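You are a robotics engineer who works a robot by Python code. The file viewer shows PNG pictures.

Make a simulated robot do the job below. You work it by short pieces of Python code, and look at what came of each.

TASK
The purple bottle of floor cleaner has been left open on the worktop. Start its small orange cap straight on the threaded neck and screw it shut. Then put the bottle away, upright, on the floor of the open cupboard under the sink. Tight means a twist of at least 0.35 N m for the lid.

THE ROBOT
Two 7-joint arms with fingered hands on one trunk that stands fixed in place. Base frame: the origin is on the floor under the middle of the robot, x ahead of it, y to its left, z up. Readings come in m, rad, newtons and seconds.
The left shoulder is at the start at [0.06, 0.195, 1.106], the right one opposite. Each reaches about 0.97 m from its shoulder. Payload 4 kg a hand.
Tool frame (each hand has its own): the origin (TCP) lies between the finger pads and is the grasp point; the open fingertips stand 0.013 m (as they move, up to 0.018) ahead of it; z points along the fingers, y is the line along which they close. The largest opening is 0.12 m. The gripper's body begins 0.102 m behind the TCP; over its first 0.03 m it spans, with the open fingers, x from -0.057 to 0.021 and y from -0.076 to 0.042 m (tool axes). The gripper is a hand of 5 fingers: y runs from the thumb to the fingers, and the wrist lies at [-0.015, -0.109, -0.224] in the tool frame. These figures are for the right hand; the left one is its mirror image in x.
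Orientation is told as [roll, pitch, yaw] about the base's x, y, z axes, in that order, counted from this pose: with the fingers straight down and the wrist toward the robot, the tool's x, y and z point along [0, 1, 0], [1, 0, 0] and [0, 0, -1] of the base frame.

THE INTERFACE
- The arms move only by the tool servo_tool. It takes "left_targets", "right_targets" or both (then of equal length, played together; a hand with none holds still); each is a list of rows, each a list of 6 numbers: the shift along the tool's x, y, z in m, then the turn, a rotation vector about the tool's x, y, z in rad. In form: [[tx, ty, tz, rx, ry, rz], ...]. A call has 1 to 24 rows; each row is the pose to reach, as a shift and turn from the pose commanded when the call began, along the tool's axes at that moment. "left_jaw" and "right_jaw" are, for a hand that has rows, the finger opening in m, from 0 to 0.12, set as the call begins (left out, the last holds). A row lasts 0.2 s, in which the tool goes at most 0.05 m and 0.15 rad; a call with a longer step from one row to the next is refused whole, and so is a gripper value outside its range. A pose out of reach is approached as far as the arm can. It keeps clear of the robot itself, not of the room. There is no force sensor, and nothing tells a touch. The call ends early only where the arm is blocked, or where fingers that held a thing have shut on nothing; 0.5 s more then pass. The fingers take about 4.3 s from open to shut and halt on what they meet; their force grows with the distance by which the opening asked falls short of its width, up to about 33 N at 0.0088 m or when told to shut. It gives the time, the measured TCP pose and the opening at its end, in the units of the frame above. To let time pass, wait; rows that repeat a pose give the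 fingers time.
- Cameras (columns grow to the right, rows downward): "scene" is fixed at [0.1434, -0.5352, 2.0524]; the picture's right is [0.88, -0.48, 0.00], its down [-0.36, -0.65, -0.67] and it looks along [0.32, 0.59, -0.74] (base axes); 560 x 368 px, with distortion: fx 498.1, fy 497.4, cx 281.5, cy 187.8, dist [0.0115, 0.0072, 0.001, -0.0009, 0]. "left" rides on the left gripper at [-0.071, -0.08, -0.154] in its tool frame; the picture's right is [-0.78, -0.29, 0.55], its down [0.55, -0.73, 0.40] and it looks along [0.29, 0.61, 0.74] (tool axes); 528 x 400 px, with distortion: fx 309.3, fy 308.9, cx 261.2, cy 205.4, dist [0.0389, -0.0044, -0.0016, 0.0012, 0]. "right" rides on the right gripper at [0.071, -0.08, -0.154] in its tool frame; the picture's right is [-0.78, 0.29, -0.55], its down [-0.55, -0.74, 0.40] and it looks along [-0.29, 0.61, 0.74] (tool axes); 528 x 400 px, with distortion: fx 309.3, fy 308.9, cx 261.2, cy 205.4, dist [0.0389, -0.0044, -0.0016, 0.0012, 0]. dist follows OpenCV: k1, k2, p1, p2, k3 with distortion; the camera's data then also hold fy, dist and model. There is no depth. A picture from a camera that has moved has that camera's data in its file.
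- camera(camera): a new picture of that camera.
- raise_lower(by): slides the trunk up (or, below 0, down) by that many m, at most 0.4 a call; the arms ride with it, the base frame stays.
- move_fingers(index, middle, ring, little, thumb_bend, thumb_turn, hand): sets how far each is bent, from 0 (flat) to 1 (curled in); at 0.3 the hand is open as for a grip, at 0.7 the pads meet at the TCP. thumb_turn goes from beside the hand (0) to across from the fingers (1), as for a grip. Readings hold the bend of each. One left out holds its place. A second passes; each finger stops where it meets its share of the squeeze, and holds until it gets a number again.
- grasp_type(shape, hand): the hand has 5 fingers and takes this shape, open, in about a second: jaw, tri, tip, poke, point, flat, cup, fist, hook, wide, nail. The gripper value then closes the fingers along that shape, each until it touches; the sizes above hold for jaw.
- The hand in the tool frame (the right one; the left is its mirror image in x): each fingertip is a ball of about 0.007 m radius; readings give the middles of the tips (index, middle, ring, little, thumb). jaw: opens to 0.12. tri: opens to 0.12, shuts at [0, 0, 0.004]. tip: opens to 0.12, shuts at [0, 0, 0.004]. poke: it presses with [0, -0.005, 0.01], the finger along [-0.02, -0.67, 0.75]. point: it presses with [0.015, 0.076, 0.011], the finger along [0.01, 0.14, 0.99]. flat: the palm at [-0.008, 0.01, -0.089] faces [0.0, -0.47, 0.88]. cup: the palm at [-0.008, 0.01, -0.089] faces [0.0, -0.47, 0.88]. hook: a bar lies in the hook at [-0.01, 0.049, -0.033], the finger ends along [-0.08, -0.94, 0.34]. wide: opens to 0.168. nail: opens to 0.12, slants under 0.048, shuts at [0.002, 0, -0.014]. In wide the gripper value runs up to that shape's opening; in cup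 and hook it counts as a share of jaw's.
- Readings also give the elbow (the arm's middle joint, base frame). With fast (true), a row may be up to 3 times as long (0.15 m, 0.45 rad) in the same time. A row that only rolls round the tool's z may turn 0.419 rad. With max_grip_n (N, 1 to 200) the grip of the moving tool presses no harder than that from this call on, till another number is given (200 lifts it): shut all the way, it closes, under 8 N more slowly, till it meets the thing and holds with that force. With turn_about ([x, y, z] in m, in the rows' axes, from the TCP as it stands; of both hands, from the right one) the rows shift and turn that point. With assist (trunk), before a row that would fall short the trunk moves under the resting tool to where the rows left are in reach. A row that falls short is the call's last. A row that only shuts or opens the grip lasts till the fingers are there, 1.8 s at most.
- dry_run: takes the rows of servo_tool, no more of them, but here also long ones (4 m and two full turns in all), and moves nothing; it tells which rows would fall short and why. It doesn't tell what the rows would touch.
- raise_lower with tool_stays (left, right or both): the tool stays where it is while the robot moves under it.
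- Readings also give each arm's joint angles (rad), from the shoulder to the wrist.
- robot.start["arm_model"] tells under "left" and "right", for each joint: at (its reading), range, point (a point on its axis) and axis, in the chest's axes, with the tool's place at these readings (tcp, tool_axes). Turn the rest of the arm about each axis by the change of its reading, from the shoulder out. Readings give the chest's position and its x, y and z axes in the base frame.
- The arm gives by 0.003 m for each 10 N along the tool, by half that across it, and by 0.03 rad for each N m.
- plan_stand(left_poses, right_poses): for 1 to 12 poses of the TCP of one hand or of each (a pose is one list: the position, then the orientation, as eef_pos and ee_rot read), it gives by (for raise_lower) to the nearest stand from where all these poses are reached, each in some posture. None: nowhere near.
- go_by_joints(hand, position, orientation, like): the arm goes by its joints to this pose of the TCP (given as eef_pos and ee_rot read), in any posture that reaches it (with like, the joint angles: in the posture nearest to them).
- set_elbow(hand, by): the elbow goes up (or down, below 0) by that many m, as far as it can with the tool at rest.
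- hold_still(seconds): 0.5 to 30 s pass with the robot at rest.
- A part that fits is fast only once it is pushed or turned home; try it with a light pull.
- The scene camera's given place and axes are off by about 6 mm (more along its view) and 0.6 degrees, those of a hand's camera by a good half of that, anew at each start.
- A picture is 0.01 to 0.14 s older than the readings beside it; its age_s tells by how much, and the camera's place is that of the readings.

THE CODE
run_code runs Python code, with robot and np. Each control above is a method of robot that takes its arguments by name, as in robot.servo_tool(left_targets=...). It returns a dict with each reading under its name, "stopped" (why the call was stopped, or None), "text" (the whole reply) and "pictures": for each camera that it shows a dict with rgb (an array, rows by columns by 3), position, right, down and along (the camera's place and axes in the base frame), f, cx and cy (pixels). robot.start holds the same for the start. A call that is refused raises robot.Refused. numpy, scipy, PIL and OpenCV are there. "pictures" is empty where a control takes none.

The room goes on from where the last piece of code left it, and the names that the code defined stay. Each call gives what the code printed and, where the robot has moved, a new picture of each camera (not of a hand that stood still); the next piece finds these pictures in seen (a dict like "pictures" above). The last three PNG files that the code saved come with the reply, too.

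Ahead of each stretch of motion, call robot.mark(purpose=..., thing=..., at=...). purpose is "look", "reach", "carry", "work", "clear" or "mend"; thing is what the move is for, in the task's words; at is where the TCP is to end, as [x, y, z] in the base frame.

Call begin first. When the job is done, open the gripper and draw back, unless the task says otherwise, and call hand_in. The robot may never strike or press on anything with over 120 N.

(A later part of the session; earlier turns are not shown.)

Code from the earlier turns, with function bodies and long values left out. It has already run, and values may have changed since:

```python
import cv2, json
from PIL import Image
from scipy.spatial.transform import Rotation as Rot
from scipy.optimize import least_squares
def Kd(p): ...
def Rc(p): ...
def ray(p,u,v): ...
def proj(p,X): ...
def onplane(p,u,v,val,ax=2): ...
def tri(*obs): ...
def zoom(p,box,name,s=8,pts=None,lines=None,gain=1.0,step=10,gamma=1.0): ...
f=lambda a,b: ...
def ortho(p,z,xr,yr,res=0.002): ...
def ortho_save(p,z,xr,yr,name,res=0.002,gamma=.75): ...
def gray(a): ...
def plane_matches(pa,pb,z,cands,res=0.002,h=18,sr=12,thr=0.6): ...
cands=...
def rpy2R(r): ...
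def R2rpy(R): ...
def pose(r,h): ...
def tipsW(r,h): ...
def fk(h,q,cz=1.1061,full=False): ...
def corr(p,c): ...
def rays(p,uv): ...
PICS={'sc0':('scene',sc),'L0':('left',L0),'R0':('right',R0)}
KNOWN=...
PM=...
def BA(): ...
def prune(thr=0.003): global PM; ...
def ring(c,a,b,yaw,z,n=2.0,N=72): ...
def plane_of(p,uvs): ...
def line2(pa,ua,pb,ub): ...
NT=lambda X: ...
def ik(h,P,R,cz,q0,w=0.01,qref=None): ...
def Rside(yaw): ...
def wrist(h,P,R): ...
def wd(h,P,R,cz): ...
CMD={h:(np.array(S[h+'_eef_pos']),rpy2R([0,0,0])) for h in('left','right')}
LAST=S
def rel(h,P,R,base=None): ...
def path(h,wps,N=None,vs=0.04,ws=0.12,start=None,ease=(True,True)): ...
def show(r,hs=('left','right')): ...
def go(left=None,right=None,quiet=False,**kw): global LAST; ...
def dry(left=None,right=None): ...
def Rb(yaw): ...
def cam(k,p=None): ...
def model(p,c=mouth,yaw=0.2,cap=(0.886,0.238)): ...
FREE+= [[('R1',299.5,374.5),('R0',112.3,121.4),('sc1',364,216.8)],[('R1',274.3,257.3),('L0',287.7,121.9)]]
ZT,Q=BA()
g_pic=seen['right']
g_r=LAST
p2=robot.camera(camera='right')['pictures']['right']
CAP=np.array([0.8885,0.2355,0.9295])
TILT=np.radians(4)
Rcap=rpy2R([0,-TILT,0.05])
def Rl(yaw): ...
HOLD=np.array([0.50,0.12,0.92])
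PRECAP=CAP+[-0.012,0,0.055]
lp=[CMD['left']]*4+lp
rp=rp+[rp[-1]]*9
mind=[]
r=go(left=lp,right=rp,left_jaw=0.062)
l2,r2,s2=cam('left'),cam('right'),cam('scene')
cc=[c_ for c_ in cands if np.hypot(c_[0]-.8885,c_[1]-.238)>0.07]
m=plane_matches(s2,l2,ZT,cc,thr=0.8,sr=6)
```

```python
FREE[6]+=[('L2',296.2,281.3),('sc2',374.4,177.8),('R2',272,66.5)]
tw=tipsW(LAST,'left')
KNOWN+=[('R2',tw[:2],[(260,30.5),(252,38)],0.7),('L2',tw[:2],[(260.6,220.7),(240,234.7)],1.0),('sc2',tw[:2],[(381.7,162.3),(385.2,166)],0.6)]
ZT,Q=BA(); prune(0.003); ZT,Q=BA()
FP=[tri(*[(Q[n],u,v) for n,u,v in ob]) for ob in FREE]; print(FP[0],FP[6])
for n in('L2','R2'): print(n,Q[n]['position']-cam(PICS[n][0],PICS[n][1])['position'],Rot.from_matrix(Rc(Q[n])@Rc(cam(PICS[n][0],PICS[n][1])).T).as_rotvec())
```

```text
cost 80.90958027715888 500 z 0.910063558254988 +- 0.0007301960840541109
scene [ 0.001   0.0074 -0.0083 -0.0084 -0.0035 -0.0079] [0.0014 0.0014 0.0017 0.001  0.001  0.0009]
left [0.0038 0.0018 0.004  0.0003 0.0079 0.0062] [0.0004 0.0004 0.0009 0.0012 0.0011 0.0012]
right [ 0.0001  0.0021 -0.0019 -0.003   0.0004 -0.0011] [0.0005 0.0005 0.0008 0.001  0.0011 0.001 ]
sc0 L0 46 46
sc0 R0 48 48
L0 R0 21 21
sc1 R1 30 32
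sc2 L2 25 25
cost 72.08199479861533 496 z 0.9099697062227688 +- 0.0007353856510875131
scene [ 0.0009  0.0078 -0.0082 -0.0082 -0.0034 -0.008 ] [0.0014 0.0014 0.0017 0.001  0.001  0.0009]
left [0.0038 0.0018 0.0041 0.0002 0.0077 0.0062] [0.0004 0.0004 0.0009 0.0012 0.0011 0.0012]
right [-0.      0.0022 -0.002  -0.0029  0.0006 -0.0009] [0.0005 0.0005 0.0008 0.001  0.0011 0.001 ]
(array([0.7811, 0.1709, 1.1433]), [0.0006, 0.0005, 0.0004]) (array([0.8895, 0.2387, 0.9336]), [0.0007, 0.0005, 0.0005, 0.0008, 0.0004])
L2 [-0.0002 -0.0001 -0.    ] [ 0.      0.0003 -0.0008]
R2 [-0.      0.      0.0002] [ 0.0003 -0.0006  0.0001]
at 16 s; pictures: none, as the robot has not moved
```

```python
CAP=np.array([0.8888,0.2386,0.9288])
robot.mark(purpose="reach",thing="small orange cap",at=[float(v) for v in CAP])
r=go(left=path('left',[(CAP+[-0.001,0,0.025],Rcap),(CAP,Rcap)],N=5),left_jaw=0.054)
e=np.array(r['left_eef_pos'])-CAP
if np.linalg.norm(e)<0.003:
    r=go(left=[CMD['left']]*2,left_jaw=0.0,max_grip_n=20)
print(r['left_fingertips'],r['right_fingertips'])
```

```text
t 17.7 stopped None chest 1.1043
left [0.8879 0.2388 0.929 ] [0.003, -0.065, 0.051] w 0.054 err [-0.0009  0.0002  0.0002] [0.0027 0.005  0.0012] 
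   q [0.127, 1.166, 0.375, 0.805, -1.082, 0.637, 0.534] elbow [0.3974, 0.2579, 1.1948]
right [0.4996 0.1203 0.9207] [1.392, 0.004, -0.003] w 0.0498 err [-0.0004  0.0003  0.0007] [-0.0043  0.004  -0.003 ] 
   q [1.073, 1.754, 1.272, 2.169, 0.485, -0.394, -1.063] elbow [0.2559, -0.4388, 0.9363]
t 19.7 stopped None chest 1.1043
left [0.8879 0.2389 0.9294] [0.003, -0.065, 0.051] w 0.0306 err [-0.0009  0.0003  0.0006] [0.0027 0.005  0.0012] 
   q [0.127, 1.166, 0.375, 0.805, -1.082, 0.637, 0.534] elbow [0.3974, 0.2579, 1.1948]
right [0.4997 0.1202 0.9207] [1.392, 0.004, -0.003] w 0.0498 err [-0.0003  0.0002  0.0007] [-0.0043  0.004  -0.003 ] 
   q [1.073, 1.754, 1.272, 2.168, 0.485, -0.394, -1.063] elbow [0.2559, -0.4388, 0.9363]
[[-0.0087, 0.0211, 0.0052], [0.0096, 0.0209, 0.0039], [0.0235, -0.0079, -0.0753], [0.0369, -0.0093, -0.0816], [-0.0001, -0.0252, 0.0038]] [[0.0063, 0.0332, 0.0048], [-0.0112, 0.0338, 0.005], [-0.0269, 0.0342, -0.0006], [-0.0421, 0.0315, -0.0147], [0.0004, -0.0349, 0.0039]]
at 20 s; pictures: scene, left
```

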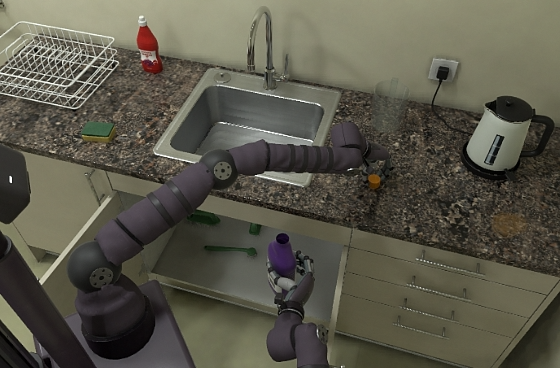

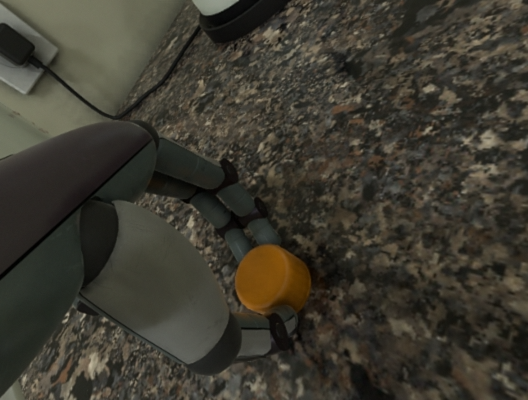

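```python
def snap(k):
    r=robot.camera(camera=k); return cam(k,r['pictures'][k])
l3=cam('left'); r3=snap('right'); pinch_r=LAST
for i,(p,box,s) in enumerate([(l3,(205,200,340,365),7),(r3,(225,20,315,110),10)]):
    zoom(p,box,f'z{i+1}.png',s,lines=[proj(p,ring((0.8875,0.2388),0.019,0.019,0,z)) for z in (ZT,ZT+0.024)],pts=proj(p,tipsW(LAST,'left')),gamma=.6)
```

```text
at 20 s; pictures: z1.png, z2.png
```

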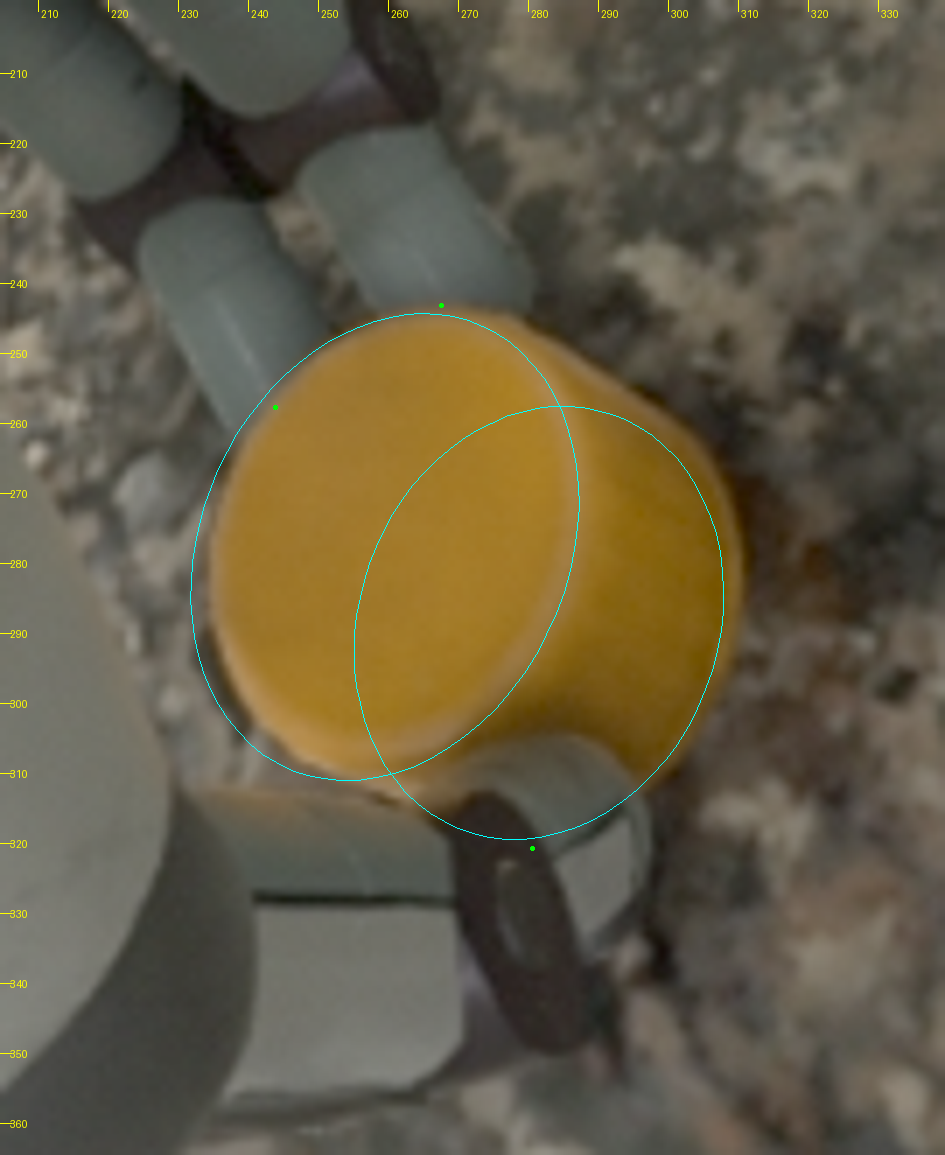

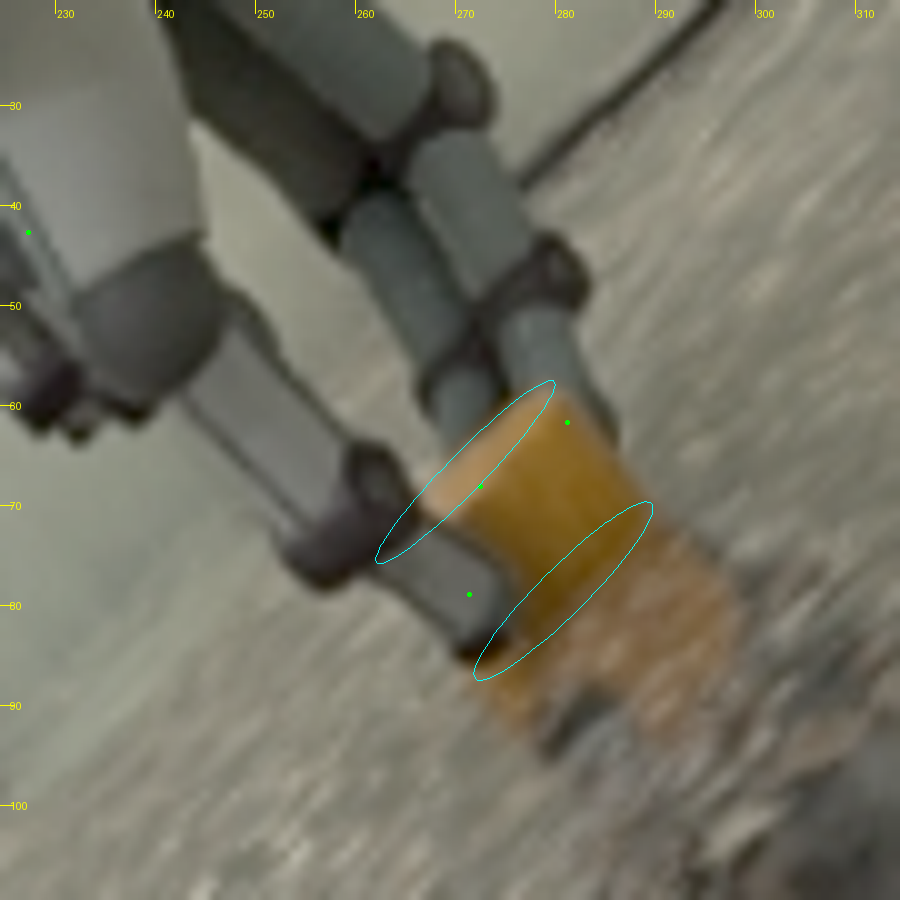

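```python
pg,Rg=pose(g_r,'right'); MT=Rg.T@(FP[0][0]-pg); AT=Rg.T@[0,0,1.]
pr,Rr=pose(LAST,'right'); MW=pr+Rr@MT; print(MT,MW,Rr@AT)
Y0=2.3
HOV=MW+[0,0,0.036]
lp=path('left',[(CAP+[-0.004,0,0.04],Rl(0.05)),([0.76,0.20,1.06],Rl(0.75)),([0.57,0.14,1.095],Rl(1.75)),(HOV,Rl(Y0))],N=22,vs=0.03,ws=0.125)
st=np.array([[np.linalg.norm(b[0]-a[0]),Rot.from_matrix(a[1].T@b[1]).magnitude()] for a,b in zip(lp,lp[1:])]); print(st.max(0))
d=dry(left=lp)
if 'every row is in reach' in d['text']:
    robot.mark(purpose="carry",thing="small orange cap",at=[float(v) for v in MW+[0,0,0.008]])
    r=go(left=lp); print(r['left_fingertips'])
```

```text
[ 0.0995  0.0011 -0.0191] [0.5012 0.1191 1.022 ] [0.01   0.002  0.9999]
[0.0317 0.1203]
every row is in reach
left fingertips at the last pose, as now bent (base frame): [[0.493, 0.142, 1.055], [0.479, 0.13, 1.056], [0.491, 0.094, 1.133], [0.482, 0.084, 1.139], [0.517, 0.101, 1.053]]
t 25.0 stopped None chest 1.1057
left [0.5009 0.118  1.0587] [-0.001, -0.07, 2.294] w 0.0292 err [-0.0003 -0.0011  0.0007] [ 0.0008 -0.0006 -0.0061] 
   q [-0.744, 0.661, -0.311, 1.597, -0.332, 1.765, 2.883] elbow [0.2508, 0.1334, 1.4014]
right [0.4999 0.1201 0.9207] [1.396, 0.003, -0.003] w 0.0479 err [-0.0001  0.0001  0.0007] [-0.0003  0.003  -0.003 ] 
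   q [1.072, 1.756, 1.269, 2.164, 0.483, -0.393, -1.065] elbow [0.2588, -0.4358, 0.937]
[[-0.0087, 0.0211, 0.0052], [0.0091, 0.0214, 0.0043], [0.0251, -0.0058, -0.0781], [0.0377, -0.0074, -0.0841], [0.0012, -0.0256, 0.0035]]
at 25 s; pictures: scene, left
```

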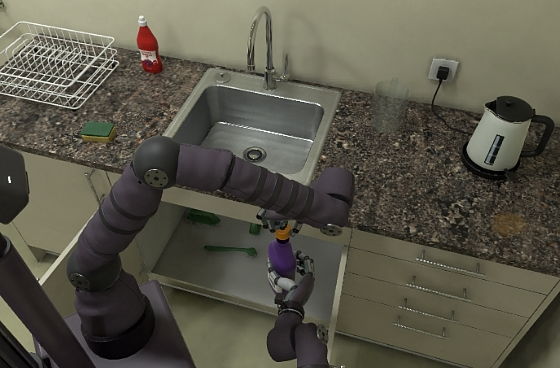

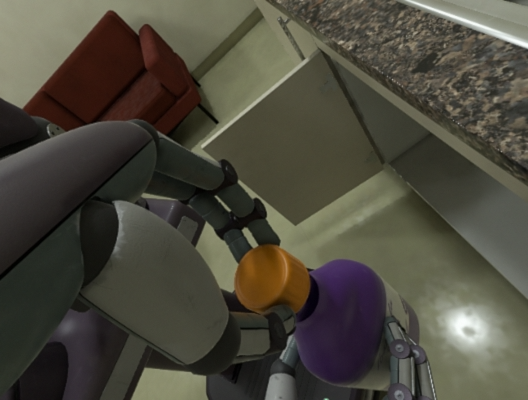

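```python
l4=cam('left'); r4=snap('right'); s4=cam('scene')
def ring3(c,ax,r,N=72):
    ax=np.array(ax)/np.linalg.norm(ax); u=np.cross(ax,[0,1,0.01]);u/=np.linalg.norm(u);v=np.cross(ax,u)
    t=np.linspace(0,2*np.pi,N+1); return np.array(c)+r*(np.outer(np.cos(t),u)+np.outer(np.sin(t),v))
pp,Rp=pose(pinch_r,'left'); CT=Rp.T@(np.array([0.8875,0.2375,ZT])-pp); CA=Rp.T@[0,0,1.]
def state(r):
    pl,Rl_=pose(r,'left'); pr,Rr=pose(r,'right'); return pl+Rl_@CT,Rl_@CA,pr+Rr@MT,Rr@AT
def ov(p,cb,ca,mw,ma):
    return [proj(p,ring3(cb,ca,0.0188)),proj(p,ring3(cb+0.024*ca,ca,0.0188)),proj(p,ring3(mw,ma,0.0167))]
st=state(LAST); print(CT,CA,st)
zoom(l4,(215,210,400,400),'z1.png',6,lines=ov(l4,*st),gamma=.6)
zoom(r4,(0,40,190,240),'z2.png',6,lines=ov(r4,*st),gamma=.6)
zoom(s4,(255,205,320,285),'z3.png',12,lines=ov(s4,*st),gamma=.6)
```

```text
[-0.0014 -0.0017  0.0194] [ 0.003   0.065  -0.9979] (array([0.5022, 0.1187, 1.0393]), array([ 0.0003, -0.0064,  1.    ]), array([0.5013, 0.1186, 1.022 ]), array([ 0.009, -0.002,  1.   ]))
at 25 s; pictures: z1.png, z2.png, z3.png
```

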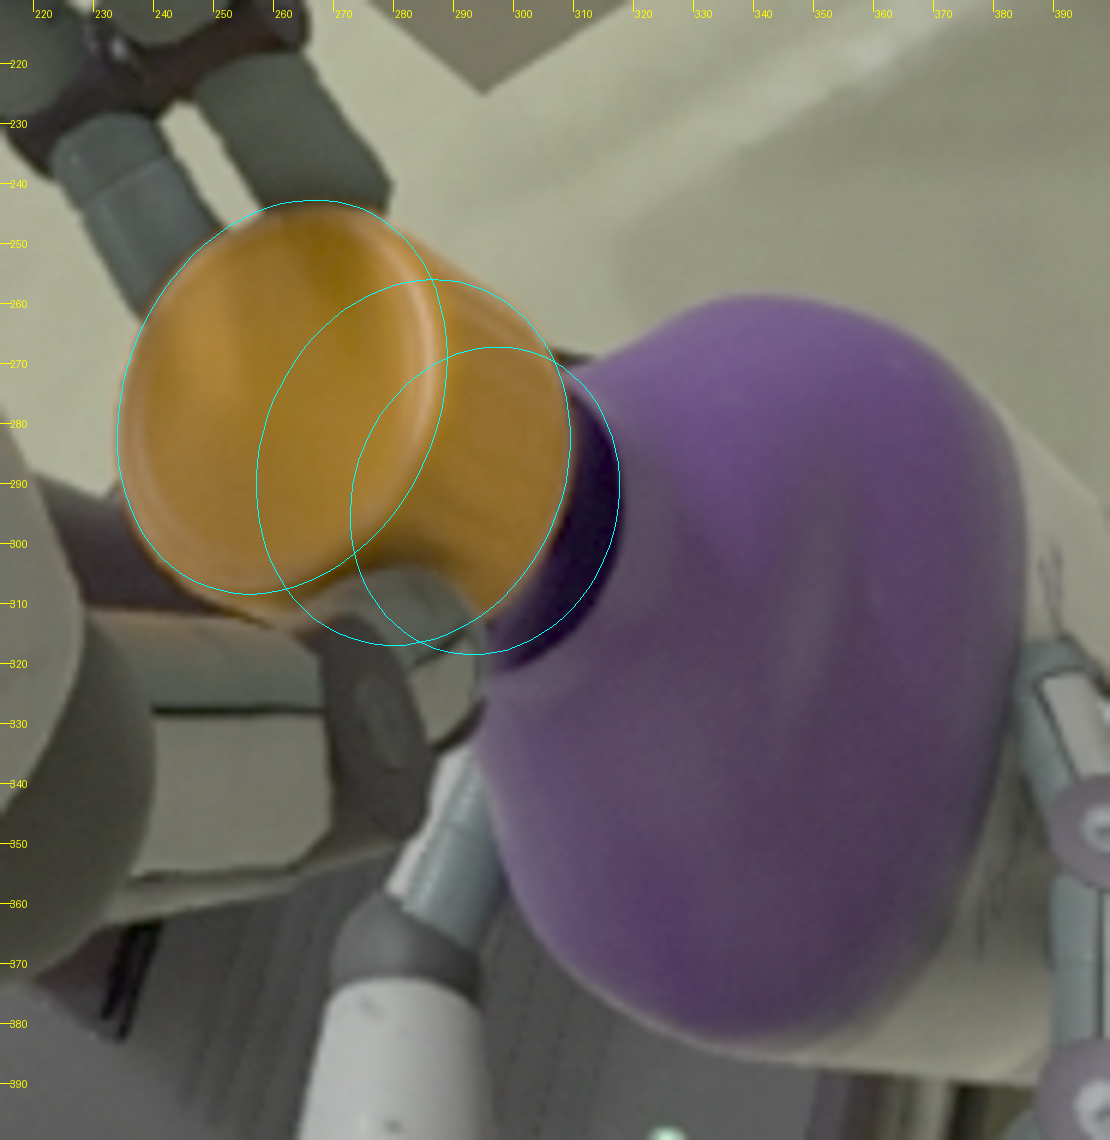

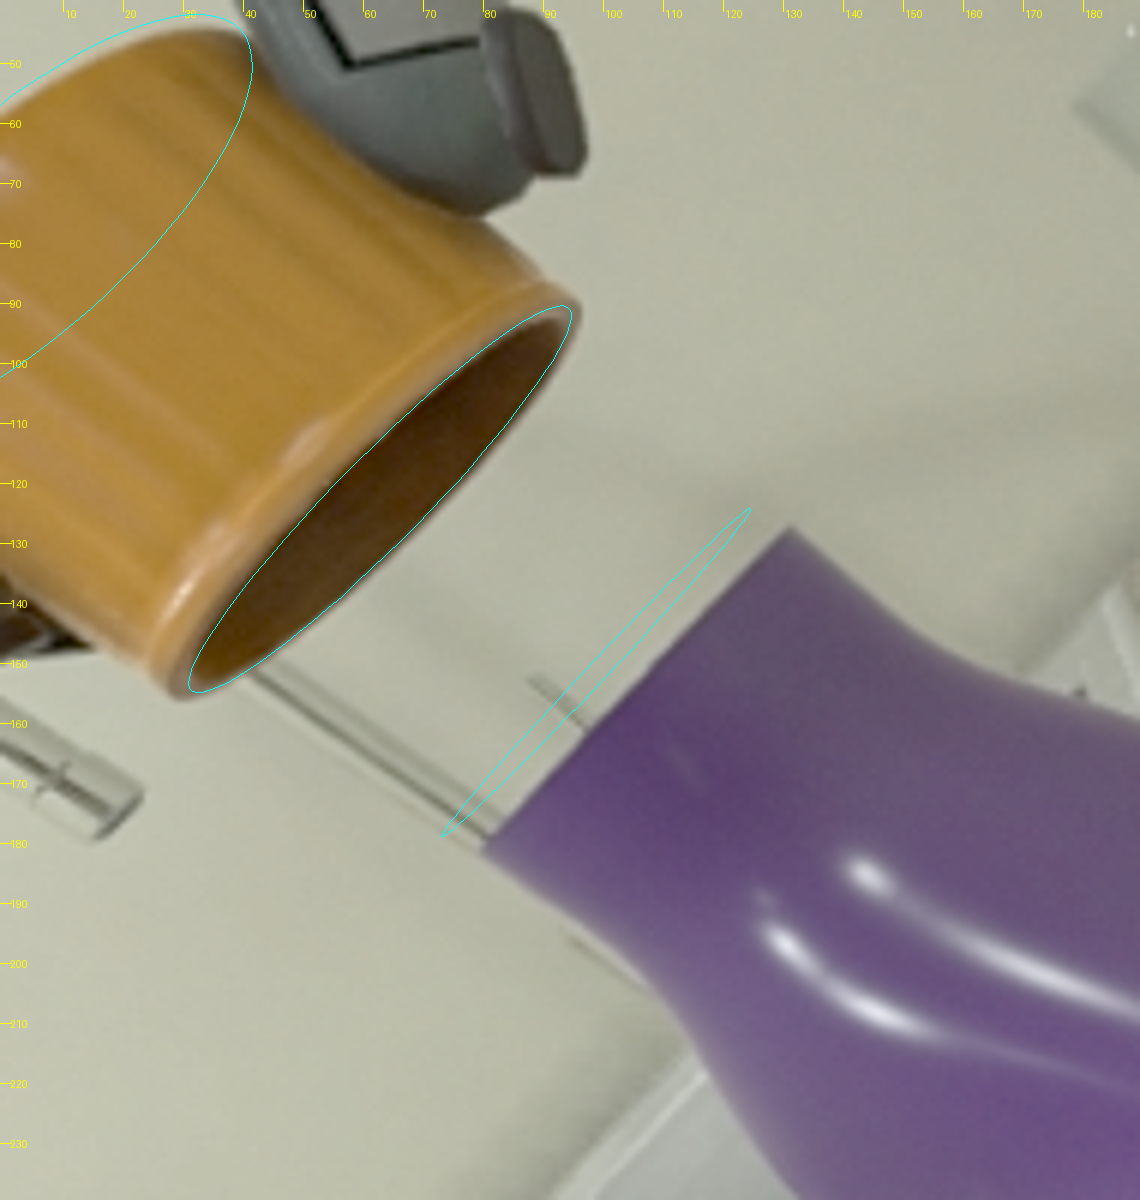

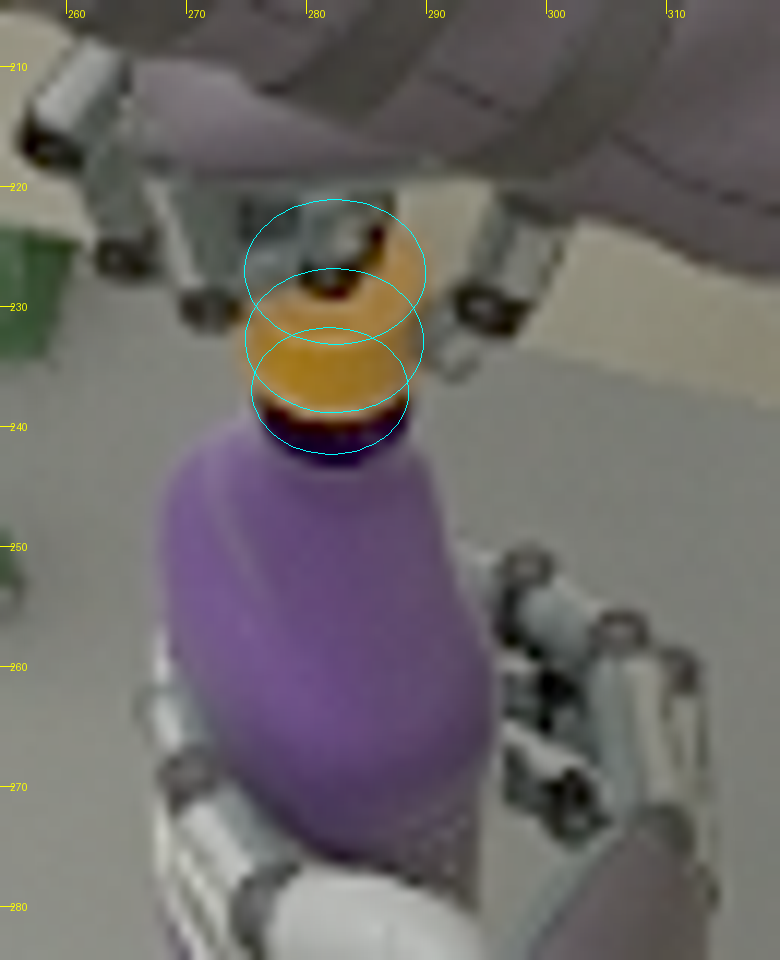

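```python
def Z(box,s,pts): return np.array([[box[0]+x/s-.5,box[1]+y/s-.5] for x,y in pts])
def dcurve(p,X,uv):
    c=proj(p,X); a,b=c[:-1],c[1:]; out=[]
    for q in np.atleast_2d(uv):
        t=np.clip(((q-a)*(b-a)).sum(1)/np.maximum(((b-a)**2).sum(1),1e-12),0,1); out.append(np.linalg.norm(a+t[:,None]*(b-a)-q,axis=1).min())
    return np.array(out)
bR=(0,40);bL=(215,210)
cap_in_R=Z(bR,6,[(199,680),(225,625),(300,535),(400,432),(500,347),(558,318),(555,355),(490,442),(400,537),(300,628),(235,672)])
cap_out_R=Z(bR,6,[(581,310),(568,355),(495,450),(405,543),(305,632),(235,682),(185,700)])
cap_out_L=Z(bL,6,[(520,305),(555,355),(575,420),(570,490),(545,560),(505,615)])
cap_top_L=Z(bL,6,[(330,205),(260,215),(200,255),(145,325),(118,420),(125,510),(165,575),(225,605)])
m_R=Z(bR,6,[(790,526),(481,851)]); m_Rm=Z(bR,6,[(710,606),(630,690),(555,768)])
m_L=Z(bL,6,[(575,392),(605,432),(621,490),(614,555),(585,615),(545,652),(505,671)])
def fcap(x):
    c=x[:3];a=np.r_[x[3:5],1];a/=np.linalg.norm(a)
    return np.r_[dcurve(r4,ring3(c,a,x[5],200),cap_in_R),dcurve(r4,ring3(c+0.0005*a,a,x[6],200),cap_out_R),dcurve(l4,ring3(c+0.0005*a,a,x[6],200),cap_out_L),dcurve(l4,ring3(c+x[8]*a,a,x[7],200),cap_top_L),(x[8]-0.023)/0.0007]
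s=least_squares(fcap,np.r_[st[0],0,0,0.0175,0.0195,0.0185,0.023],x_scale=[.001]*3+[.02]*2+[.001]*4); print(s.x,s.cost); capx=s.x
def fm(x):
    c=x[:3];a=np.r_[x[3:5],1];a/=np.linalg.norm(a); X=ring3(c,a,x[5],400); u=proj(r4,X); d=(m_R[0]-m_R[1]); k=u@d
    return np.r_[u[k.argmax()]-m_R[0],u[k.argmin()]-m_R[1],dcurve(r4,X,m_Rm),dcurve(l4,X,m_L),(x[3:5]-st[3][:2])/0.05]
s=least_squares(fm,np.r_[st[2]-[0,0,.002],0,0,0.0165],x_scale=[.001]*3+[.02]*2+[.001]); print(s.x,s.cost); mx=s.x
print(LAST['right_fingertips'])
Image.fromarray(np.hstack([p2['rgb'],r4['rgb']])).resize((1584,600)).save('z1.png')
zoom(r4,(270,280,460,400),'z2.png',6,gamma=.7);zoom(g_pic,(270,280,460,400),'z3.png',6,gamma=.7)
```

```text
[ 0.5017  0.118   1.0389  0.0103 -0.007   0.0177  0.0202  0.0193  0.0231] 4.077856750515745
[ 0.5012  0.1171  1.0195 -0.0028 -0.0306  0.0165] 0.7562396113118482
[[0.0049, 0.034, 0.0052], [-0.0112, 0.0338, 0.005], [-0.0284, 0.0335, -0.0001], [-0.0421, 0.0315, -0.0147], [0.0004, -0.0349, 0.0039]]
at 25 s; pictures: z1.png, z2.png, z3.png
```

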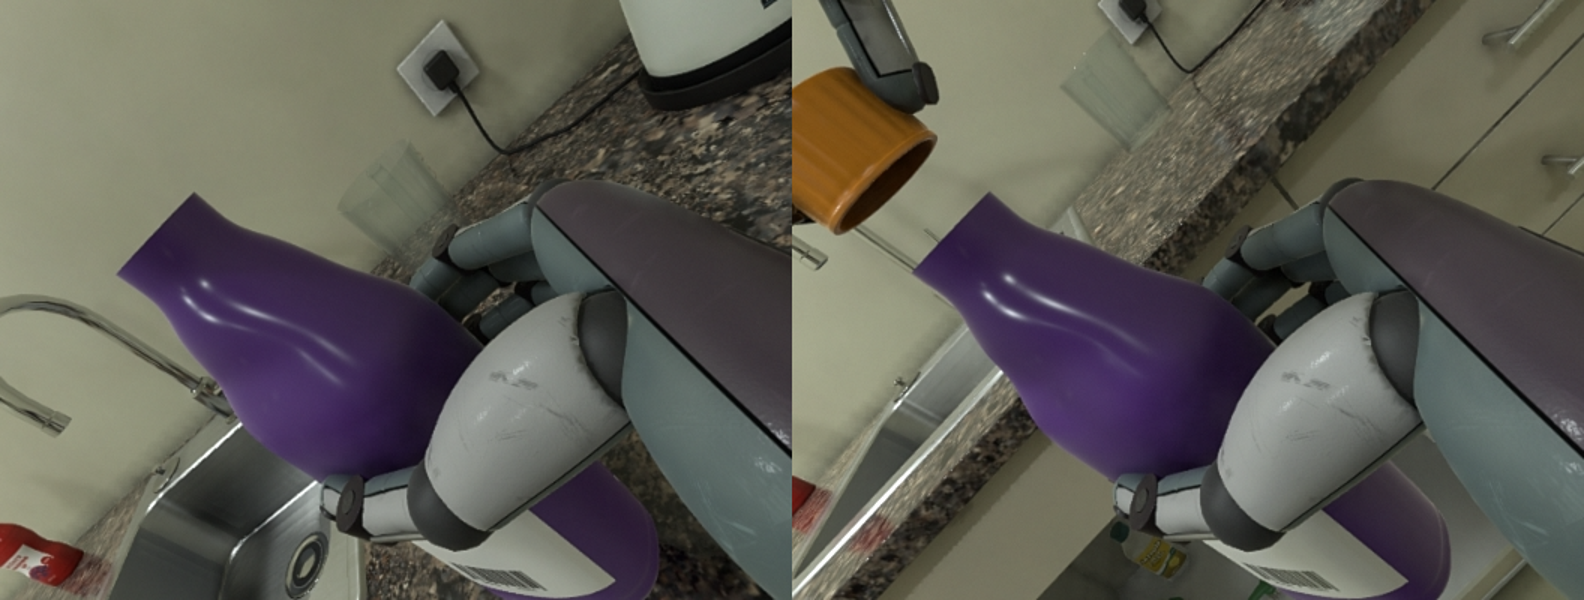

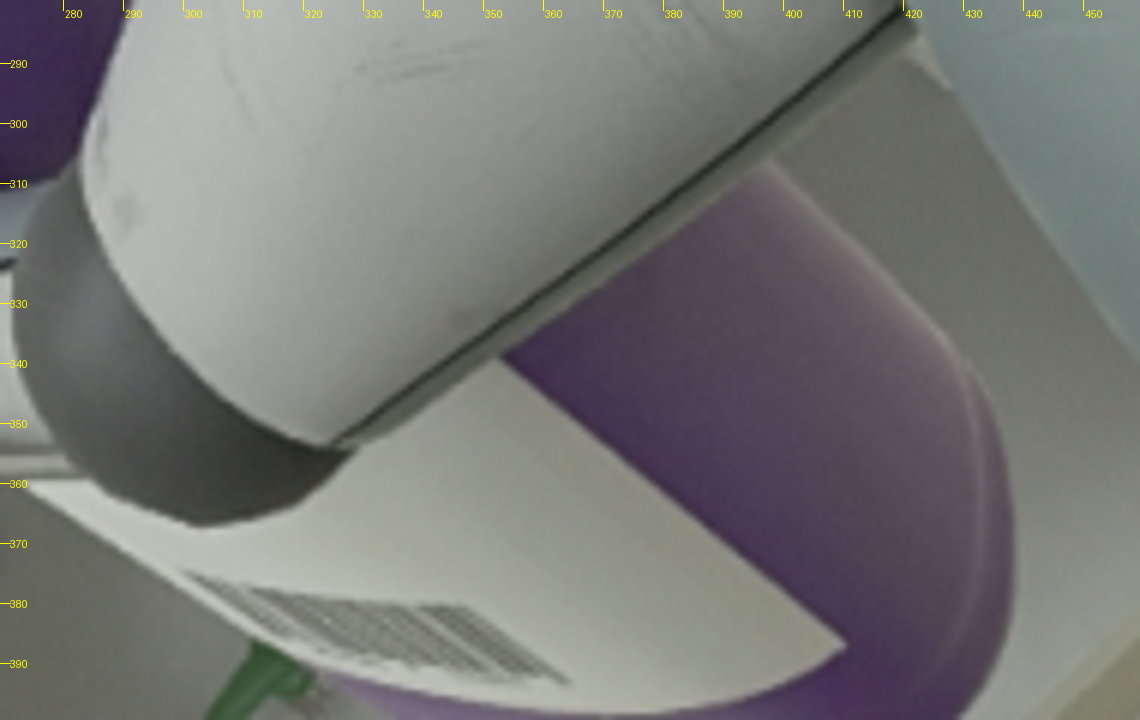

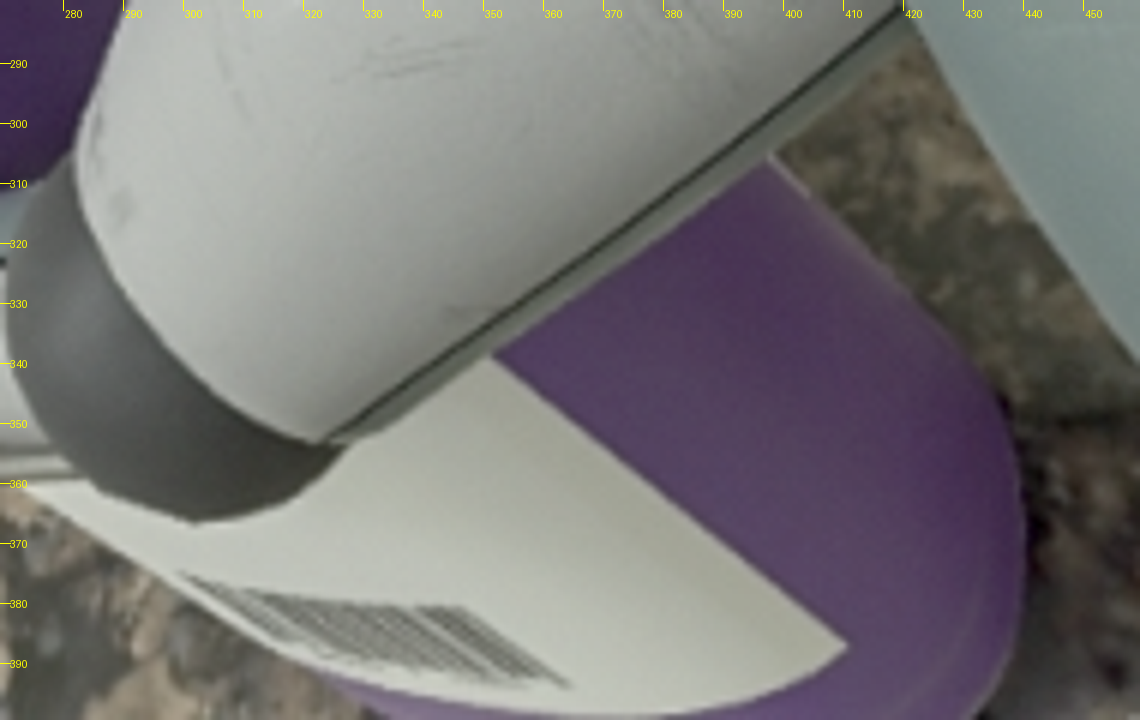

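```python
pl,Rl_=pose(LAST,'left'); pr,Rr=pose(LAST,'right')
ca=np.r_[capx[3:5],1];ca/=np.linalg.norm(ca)
CT=Rl_.T@(capx[:3]-pl); CA=Rl_.T@ca; MT=Rr.T@(mx[:3]-pr); AX=np.array([0.009,-0.006,1]);AX/=np.linalg.norm(AX); AT=Rr.T@AX
M0=mx[:3].copy(); hov_r=LAST; hov_cmd=CMD['left']; R4=r4
def capdepth(p):
    # depth of the cap's rim below the hover mouth, seen by the right camera (rides with the bottle)
    a=p['rgb'].astype(np.float32); o=(a[...,0]-a[...,2])/(a.sum(2)+1)
    v=R4['position']-M0; v-=AX*(v@AX); v/=np.linalg.norm(v); w=np.cross(AX,v); out=[]
    for th in(-.6,-.3,0,.3,.6):
        hs=np.arange(-0.03,0.03,0.00005); uv=proj(R4,M0+0.0198*(v*np.cos(th)+w*np.sin(th))+np.outer(hs,AX)).astype(np.float32)
        s=cv2.remap(o,uv[:,:1].copy(),uv[:,1:].copy(),cv2.INTER_LINEAR)[:,0]; out.append(hs[np.argmax(s>0.15)])
    return np.round(np.array(out)*1000,1)
def labelshift(p):
    g=lambda q:cv2.cvtColor(q['rgb'],cv2.COLOR_RGB2GRAY).astype(np.float32); out=[]
    for (x0,y0,x1,y1) in((392,372,418,394),):
        m=cv2.matchTemplate(cv2.copyMakeBorder(g(p),0,20,0,0,cv2.BORDER_REPLICATE)[y0-20:y1+20,x0-25:x1+25],g(R4)[y0:y1,x0:x1],cv2.TM_CCOEFF_NORMED)
        m=cv2.resize(m,None,fx=10,fy=10,interpolation=cv2.INTER_CUBIC); j,i=cv2.minMaxLoc(m)[3]; out+=[(j+.5)/10-.5-25,(i+.5)/10-.5-20]
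    return np.round(out,1)
print(capdepth(r4),labelshift(r4))
def at_depth(h): return (hov_cmd[0]+(M0+h*AX-capx[:3]),hov_cmd[1])
def report(r):
    p=snap('right'); pl,Rl_=pose(r,'left'); pr,Rr=pose(r,'right'); p0,R0_=pose(hov_r,'right'); cb,ca,mw,ma=state(r)
    print('t',r['time'],'Lerr',((pl-CMD['left'][0])*1000).round(1),(Rot.from_matrix(Rl_@CMD['left'][1].T).as_rotvec()*1000).round(),'Rshift',((pr-p0)*1000).round(1),(Rot.from_matrix(Rr@R0_.T).as_rotvec()*1000).round(),'model',((cb-mw)*1000).round(1),'seen',capdepth(p),'label',labelshift(p),'w',r['left_width'],r['right_width'])
    return p
robot.mark(purpose="carry",thing="small orange cap",at=[float(v) for v in at_depth(-0.008)[0]])
r=go(left=[at_depth(h) for h in(0.016,0.010,0.005,0.001,-0.002)],quiet=True); p=report(r)
zoom(p,(0,40,190,240),'z2.png',5,gamma=.6)
```

```text
[15.6 14.9 14.5 14.8 15.5] [-0.1 -0.1]
t 26.5 Lerr [0.8 1.5 6.5] [-3. -8. -4.] Rshift [-0.4  0.  -3.7] [-3.  9.  0.] model [0.8 2.3 7.5] seen [6.2 5.7 6.  6.4 7.3] label [-0.6  0.6] w 0.0292 0.0475
at 26 s; pictures: scene, right, left, z2.png
```

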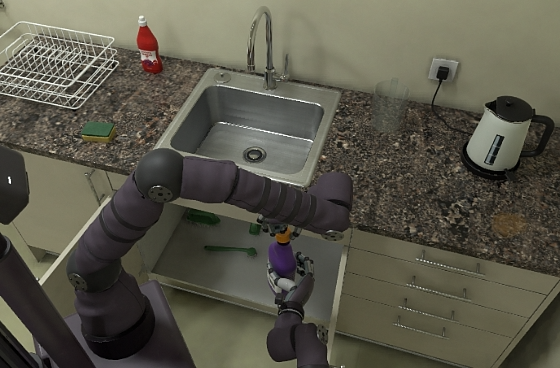

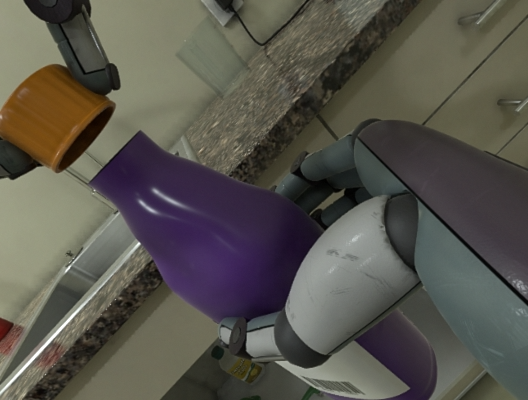

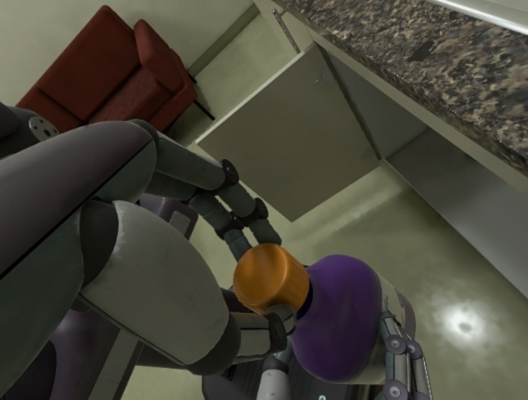

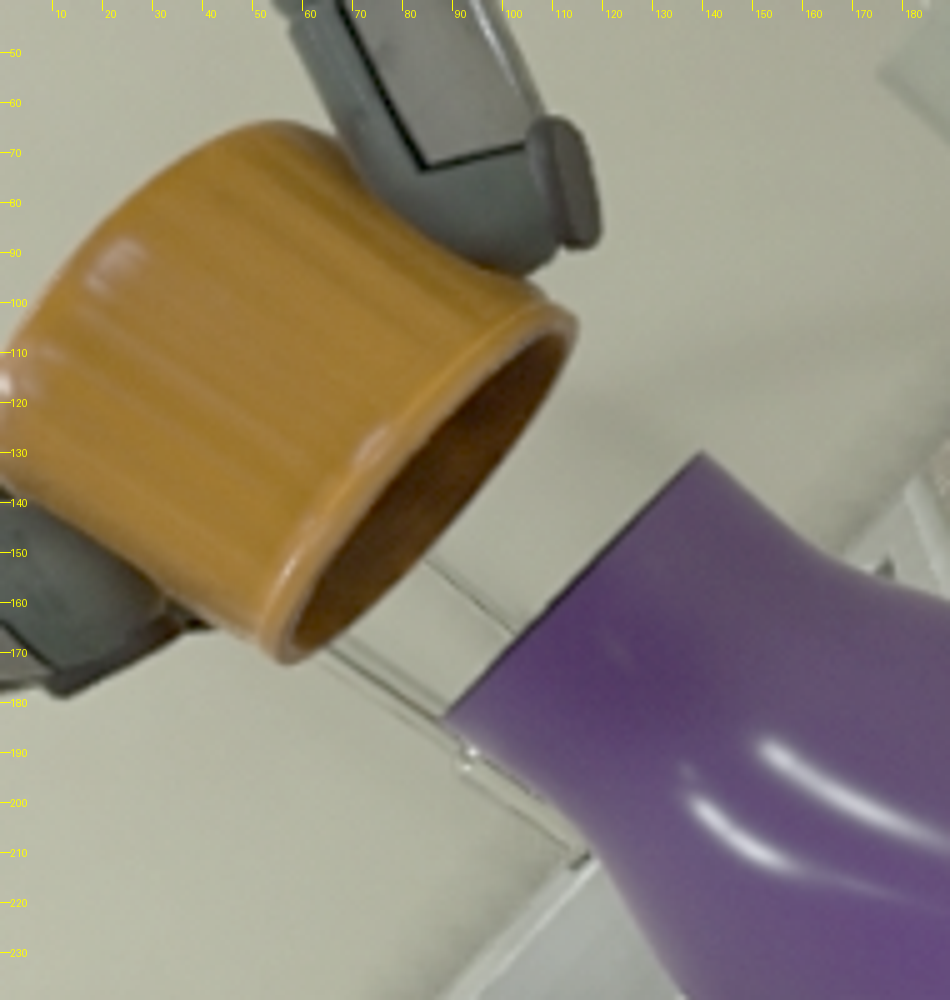

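```python
l5=cam('left'); r5=cam('right'); st=state(LAST); show(LAST); print(LAST['left_fingertips'],LAST['right_fingertips'])
zoom(l5,(215,210,400,400),'z1.png',6,gamma=.6)
zoom(r5,(0,40,190,240),'z2.png',6,gamma=.6)
zoom(cam('scene'),(255,205,320,285),'z3.png',12,gamma=.6)
```

```text
t 26.5 stopped None chest 1.1053
left [0.5015 0.1197 1.0431] [-0.004, -0.062, 2.296] w 0.0292 err [0.0008 0.0015 0.0065] [-0.0032 -0.0082 -0.0043] 
   q [-0.86, 0.723, -0.492, 1.607, -0.255, 1.693, 2.803] elbow [0.2402, 0.1055, 1.3976]
right [0.4995 0.1201 0.917 ] [1.393, 0.012, -0.003] w 0.0475 err [-0.0005  0.0001 -0.003 ] [-0.0032  0.012  -0.003 ] 
   q [1.07, 1.759, 1.265, 2.159, 0.483, -0.394, -1.063] elbow [0.2561, -0.4342, 0.9384]
[[-0.0087, 0.0211, 0.0052], [0.0091, 0.0214, 0.0043], [0.0251, -0.0058, -0.0781], [0.0377, -0.0074, -0.0841], [0.0013, -0.0257, 0.003]] [[0.0038, 0.0338, 0.0043], [-0.012, 0.035, 0.0051], [-0.0281, 0.0354, -0.0006], [-0.0432, 0.0325, -0.0148], [-0.0026, -0.0348, 0.0033]]
at 26 s; pictures: z1.png, z2.png, z3.png
```

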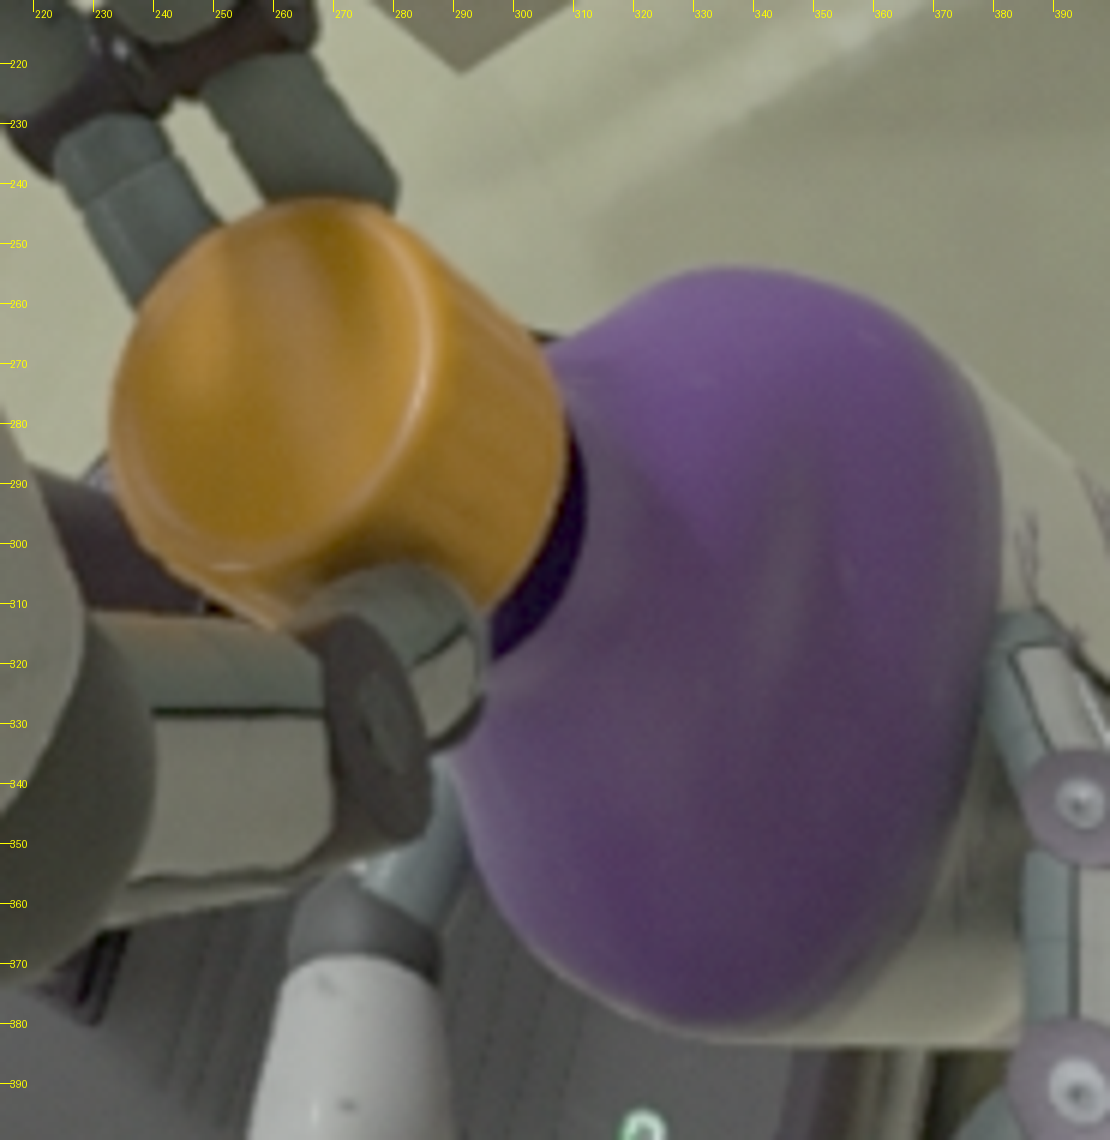

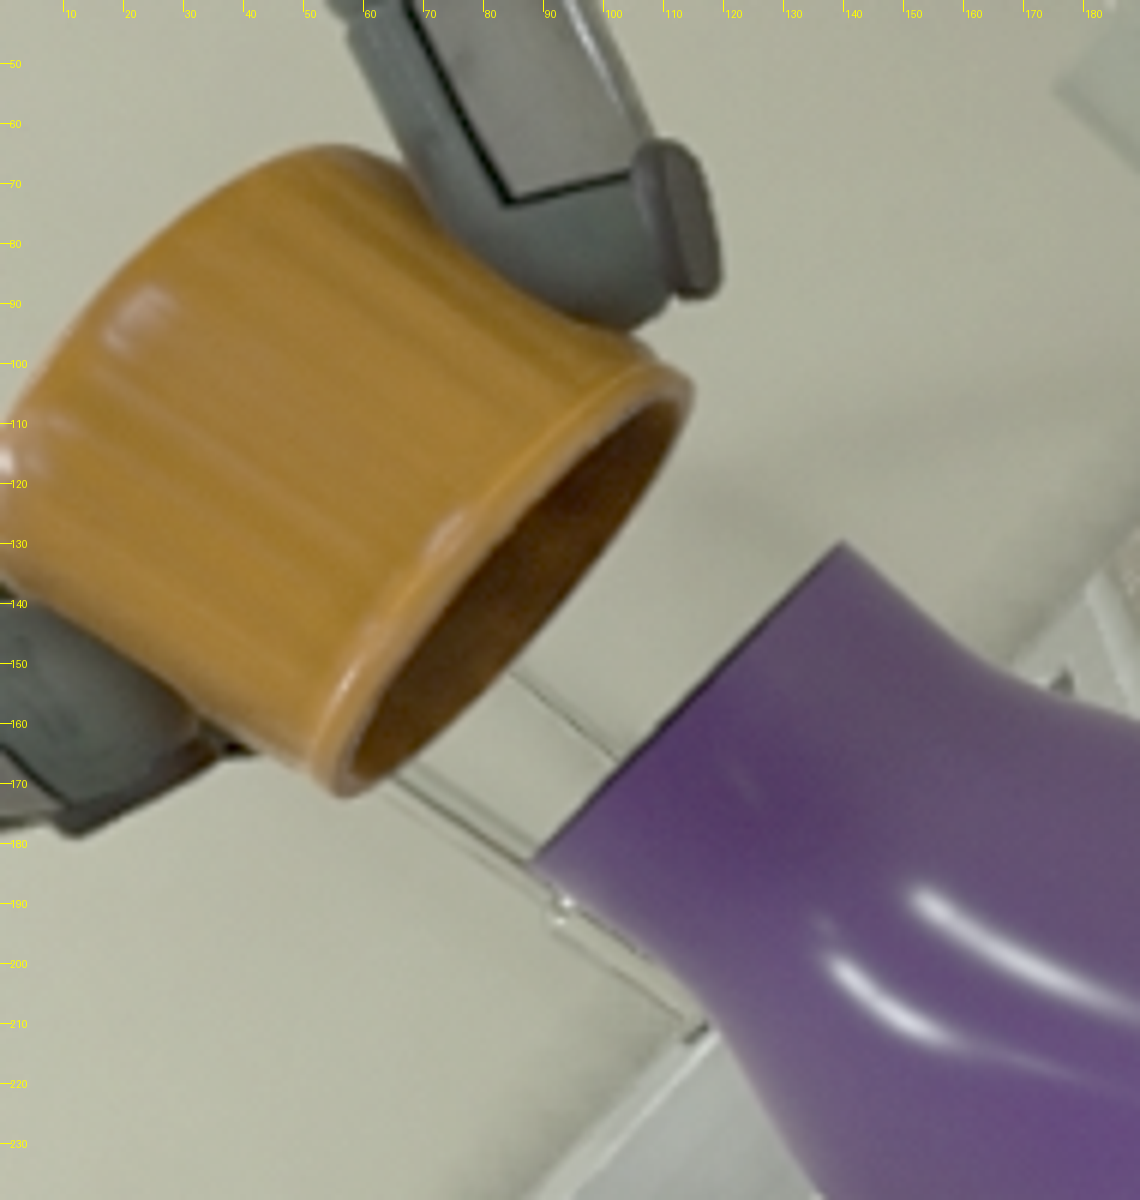

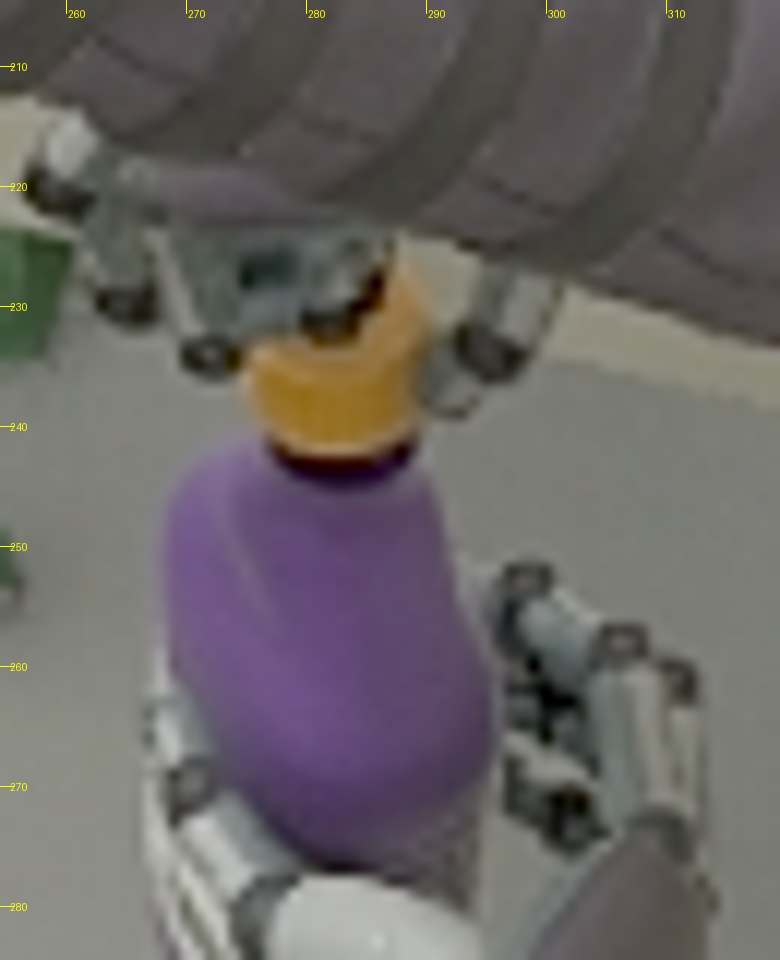

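```python
def fitcap(pr_,pl_,cin,cout,coutL,ctopL,c0):
    def f(x):
        c=x[:3];a=np.r_[x[3:5],1];a/=np.linalg.norm(a)
        return np.r_[dcurve(pr_,ring3(c,a,0.0177,200),cin),dcurve(pr_,ring3(c+0.0005*a,a,0.0202,200),cout),dcurve(pl_,ring3(c+0.0005*a,a,0.0202,200),coutL),dcurve(pl_,ring3(c+0.0231*a,a,0.0193,200),ctopL)]
    s=least_squares(f,np.r_[c0,0,0],x_scale=[.001]*3+[.02]*2); print('cap',s.x,s.cost); return s.x
def fitm(pr_,pl_,mR,mRm,mL,c0):
    def f(x):
        c=x[:3];a=np.r_[x[3:5],1];a/=np.linalg.norm(a); X=ring3(c,a,0.0165,400); u=proj(pr_,X); k=u@(mR[0]-mR[1])
        return np.r_[u[k.argmax()]-mR[0],u[k.argmin()]-mR[1],dcurve(pr_,X,mRm),dcurve(pl_,X,mL),(x[3:5])/0.05]
    s=least_squares(f,np.r_[c0,0,0],x_scale=[.001]*3+[.02]*2); print('mouth',s.x,s.cost); return s.x
c5=fitcap(r5,l5,Z(bR,6,[(352,772),(375,712),(440,620),(520,527),(610,440),(672,398),(668,450),(610,545),(520,655),(440,730),(385,772)]),
  Z(bR,6,[(694,385),(680,440),(615,550),(525,660),(445,737),(385,782),(345,798)]),
  Z(bL,6,[(520,315),(552,365),(568,430),(560,495),(530,555),(495,603)]),
  Z(bL,6,[(330,197),(260,208),(200,243),(140,315),(110,410),(118,495),(160,555)]),st[0]+[0,0,0.002])
m5=fitm(r5,l5,Z(bR,6,[(842,539),(528,862)]),Z(bR,6,[(760,620),(680,700),(600,783)]),Z(bL,6,[(570,420),(585,475),(583,540),(558,598),(525,638),(495,660)]),st[2]-[0,0,.003])
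print(c5-m5)
zoom(r5,(0,40,190,240),'z2.png',5,gamma=.6,lines=ov(r5,c5[:3],np.r_[c5[3:],1],m5[:3],np.r_[m5[3:],1]))
```

```text
cap [0.5015 0.1162 1.0254 0.0138 0.0898] 4.398027687539128
mouth [ 0.5017  0.1146  1.0129  0.028  -0.0309] 1.2502267581991282
[-0.0002  0.0015  0.0125 -0.0142  0.1207]
at 26 s; pictures: z2.png
```

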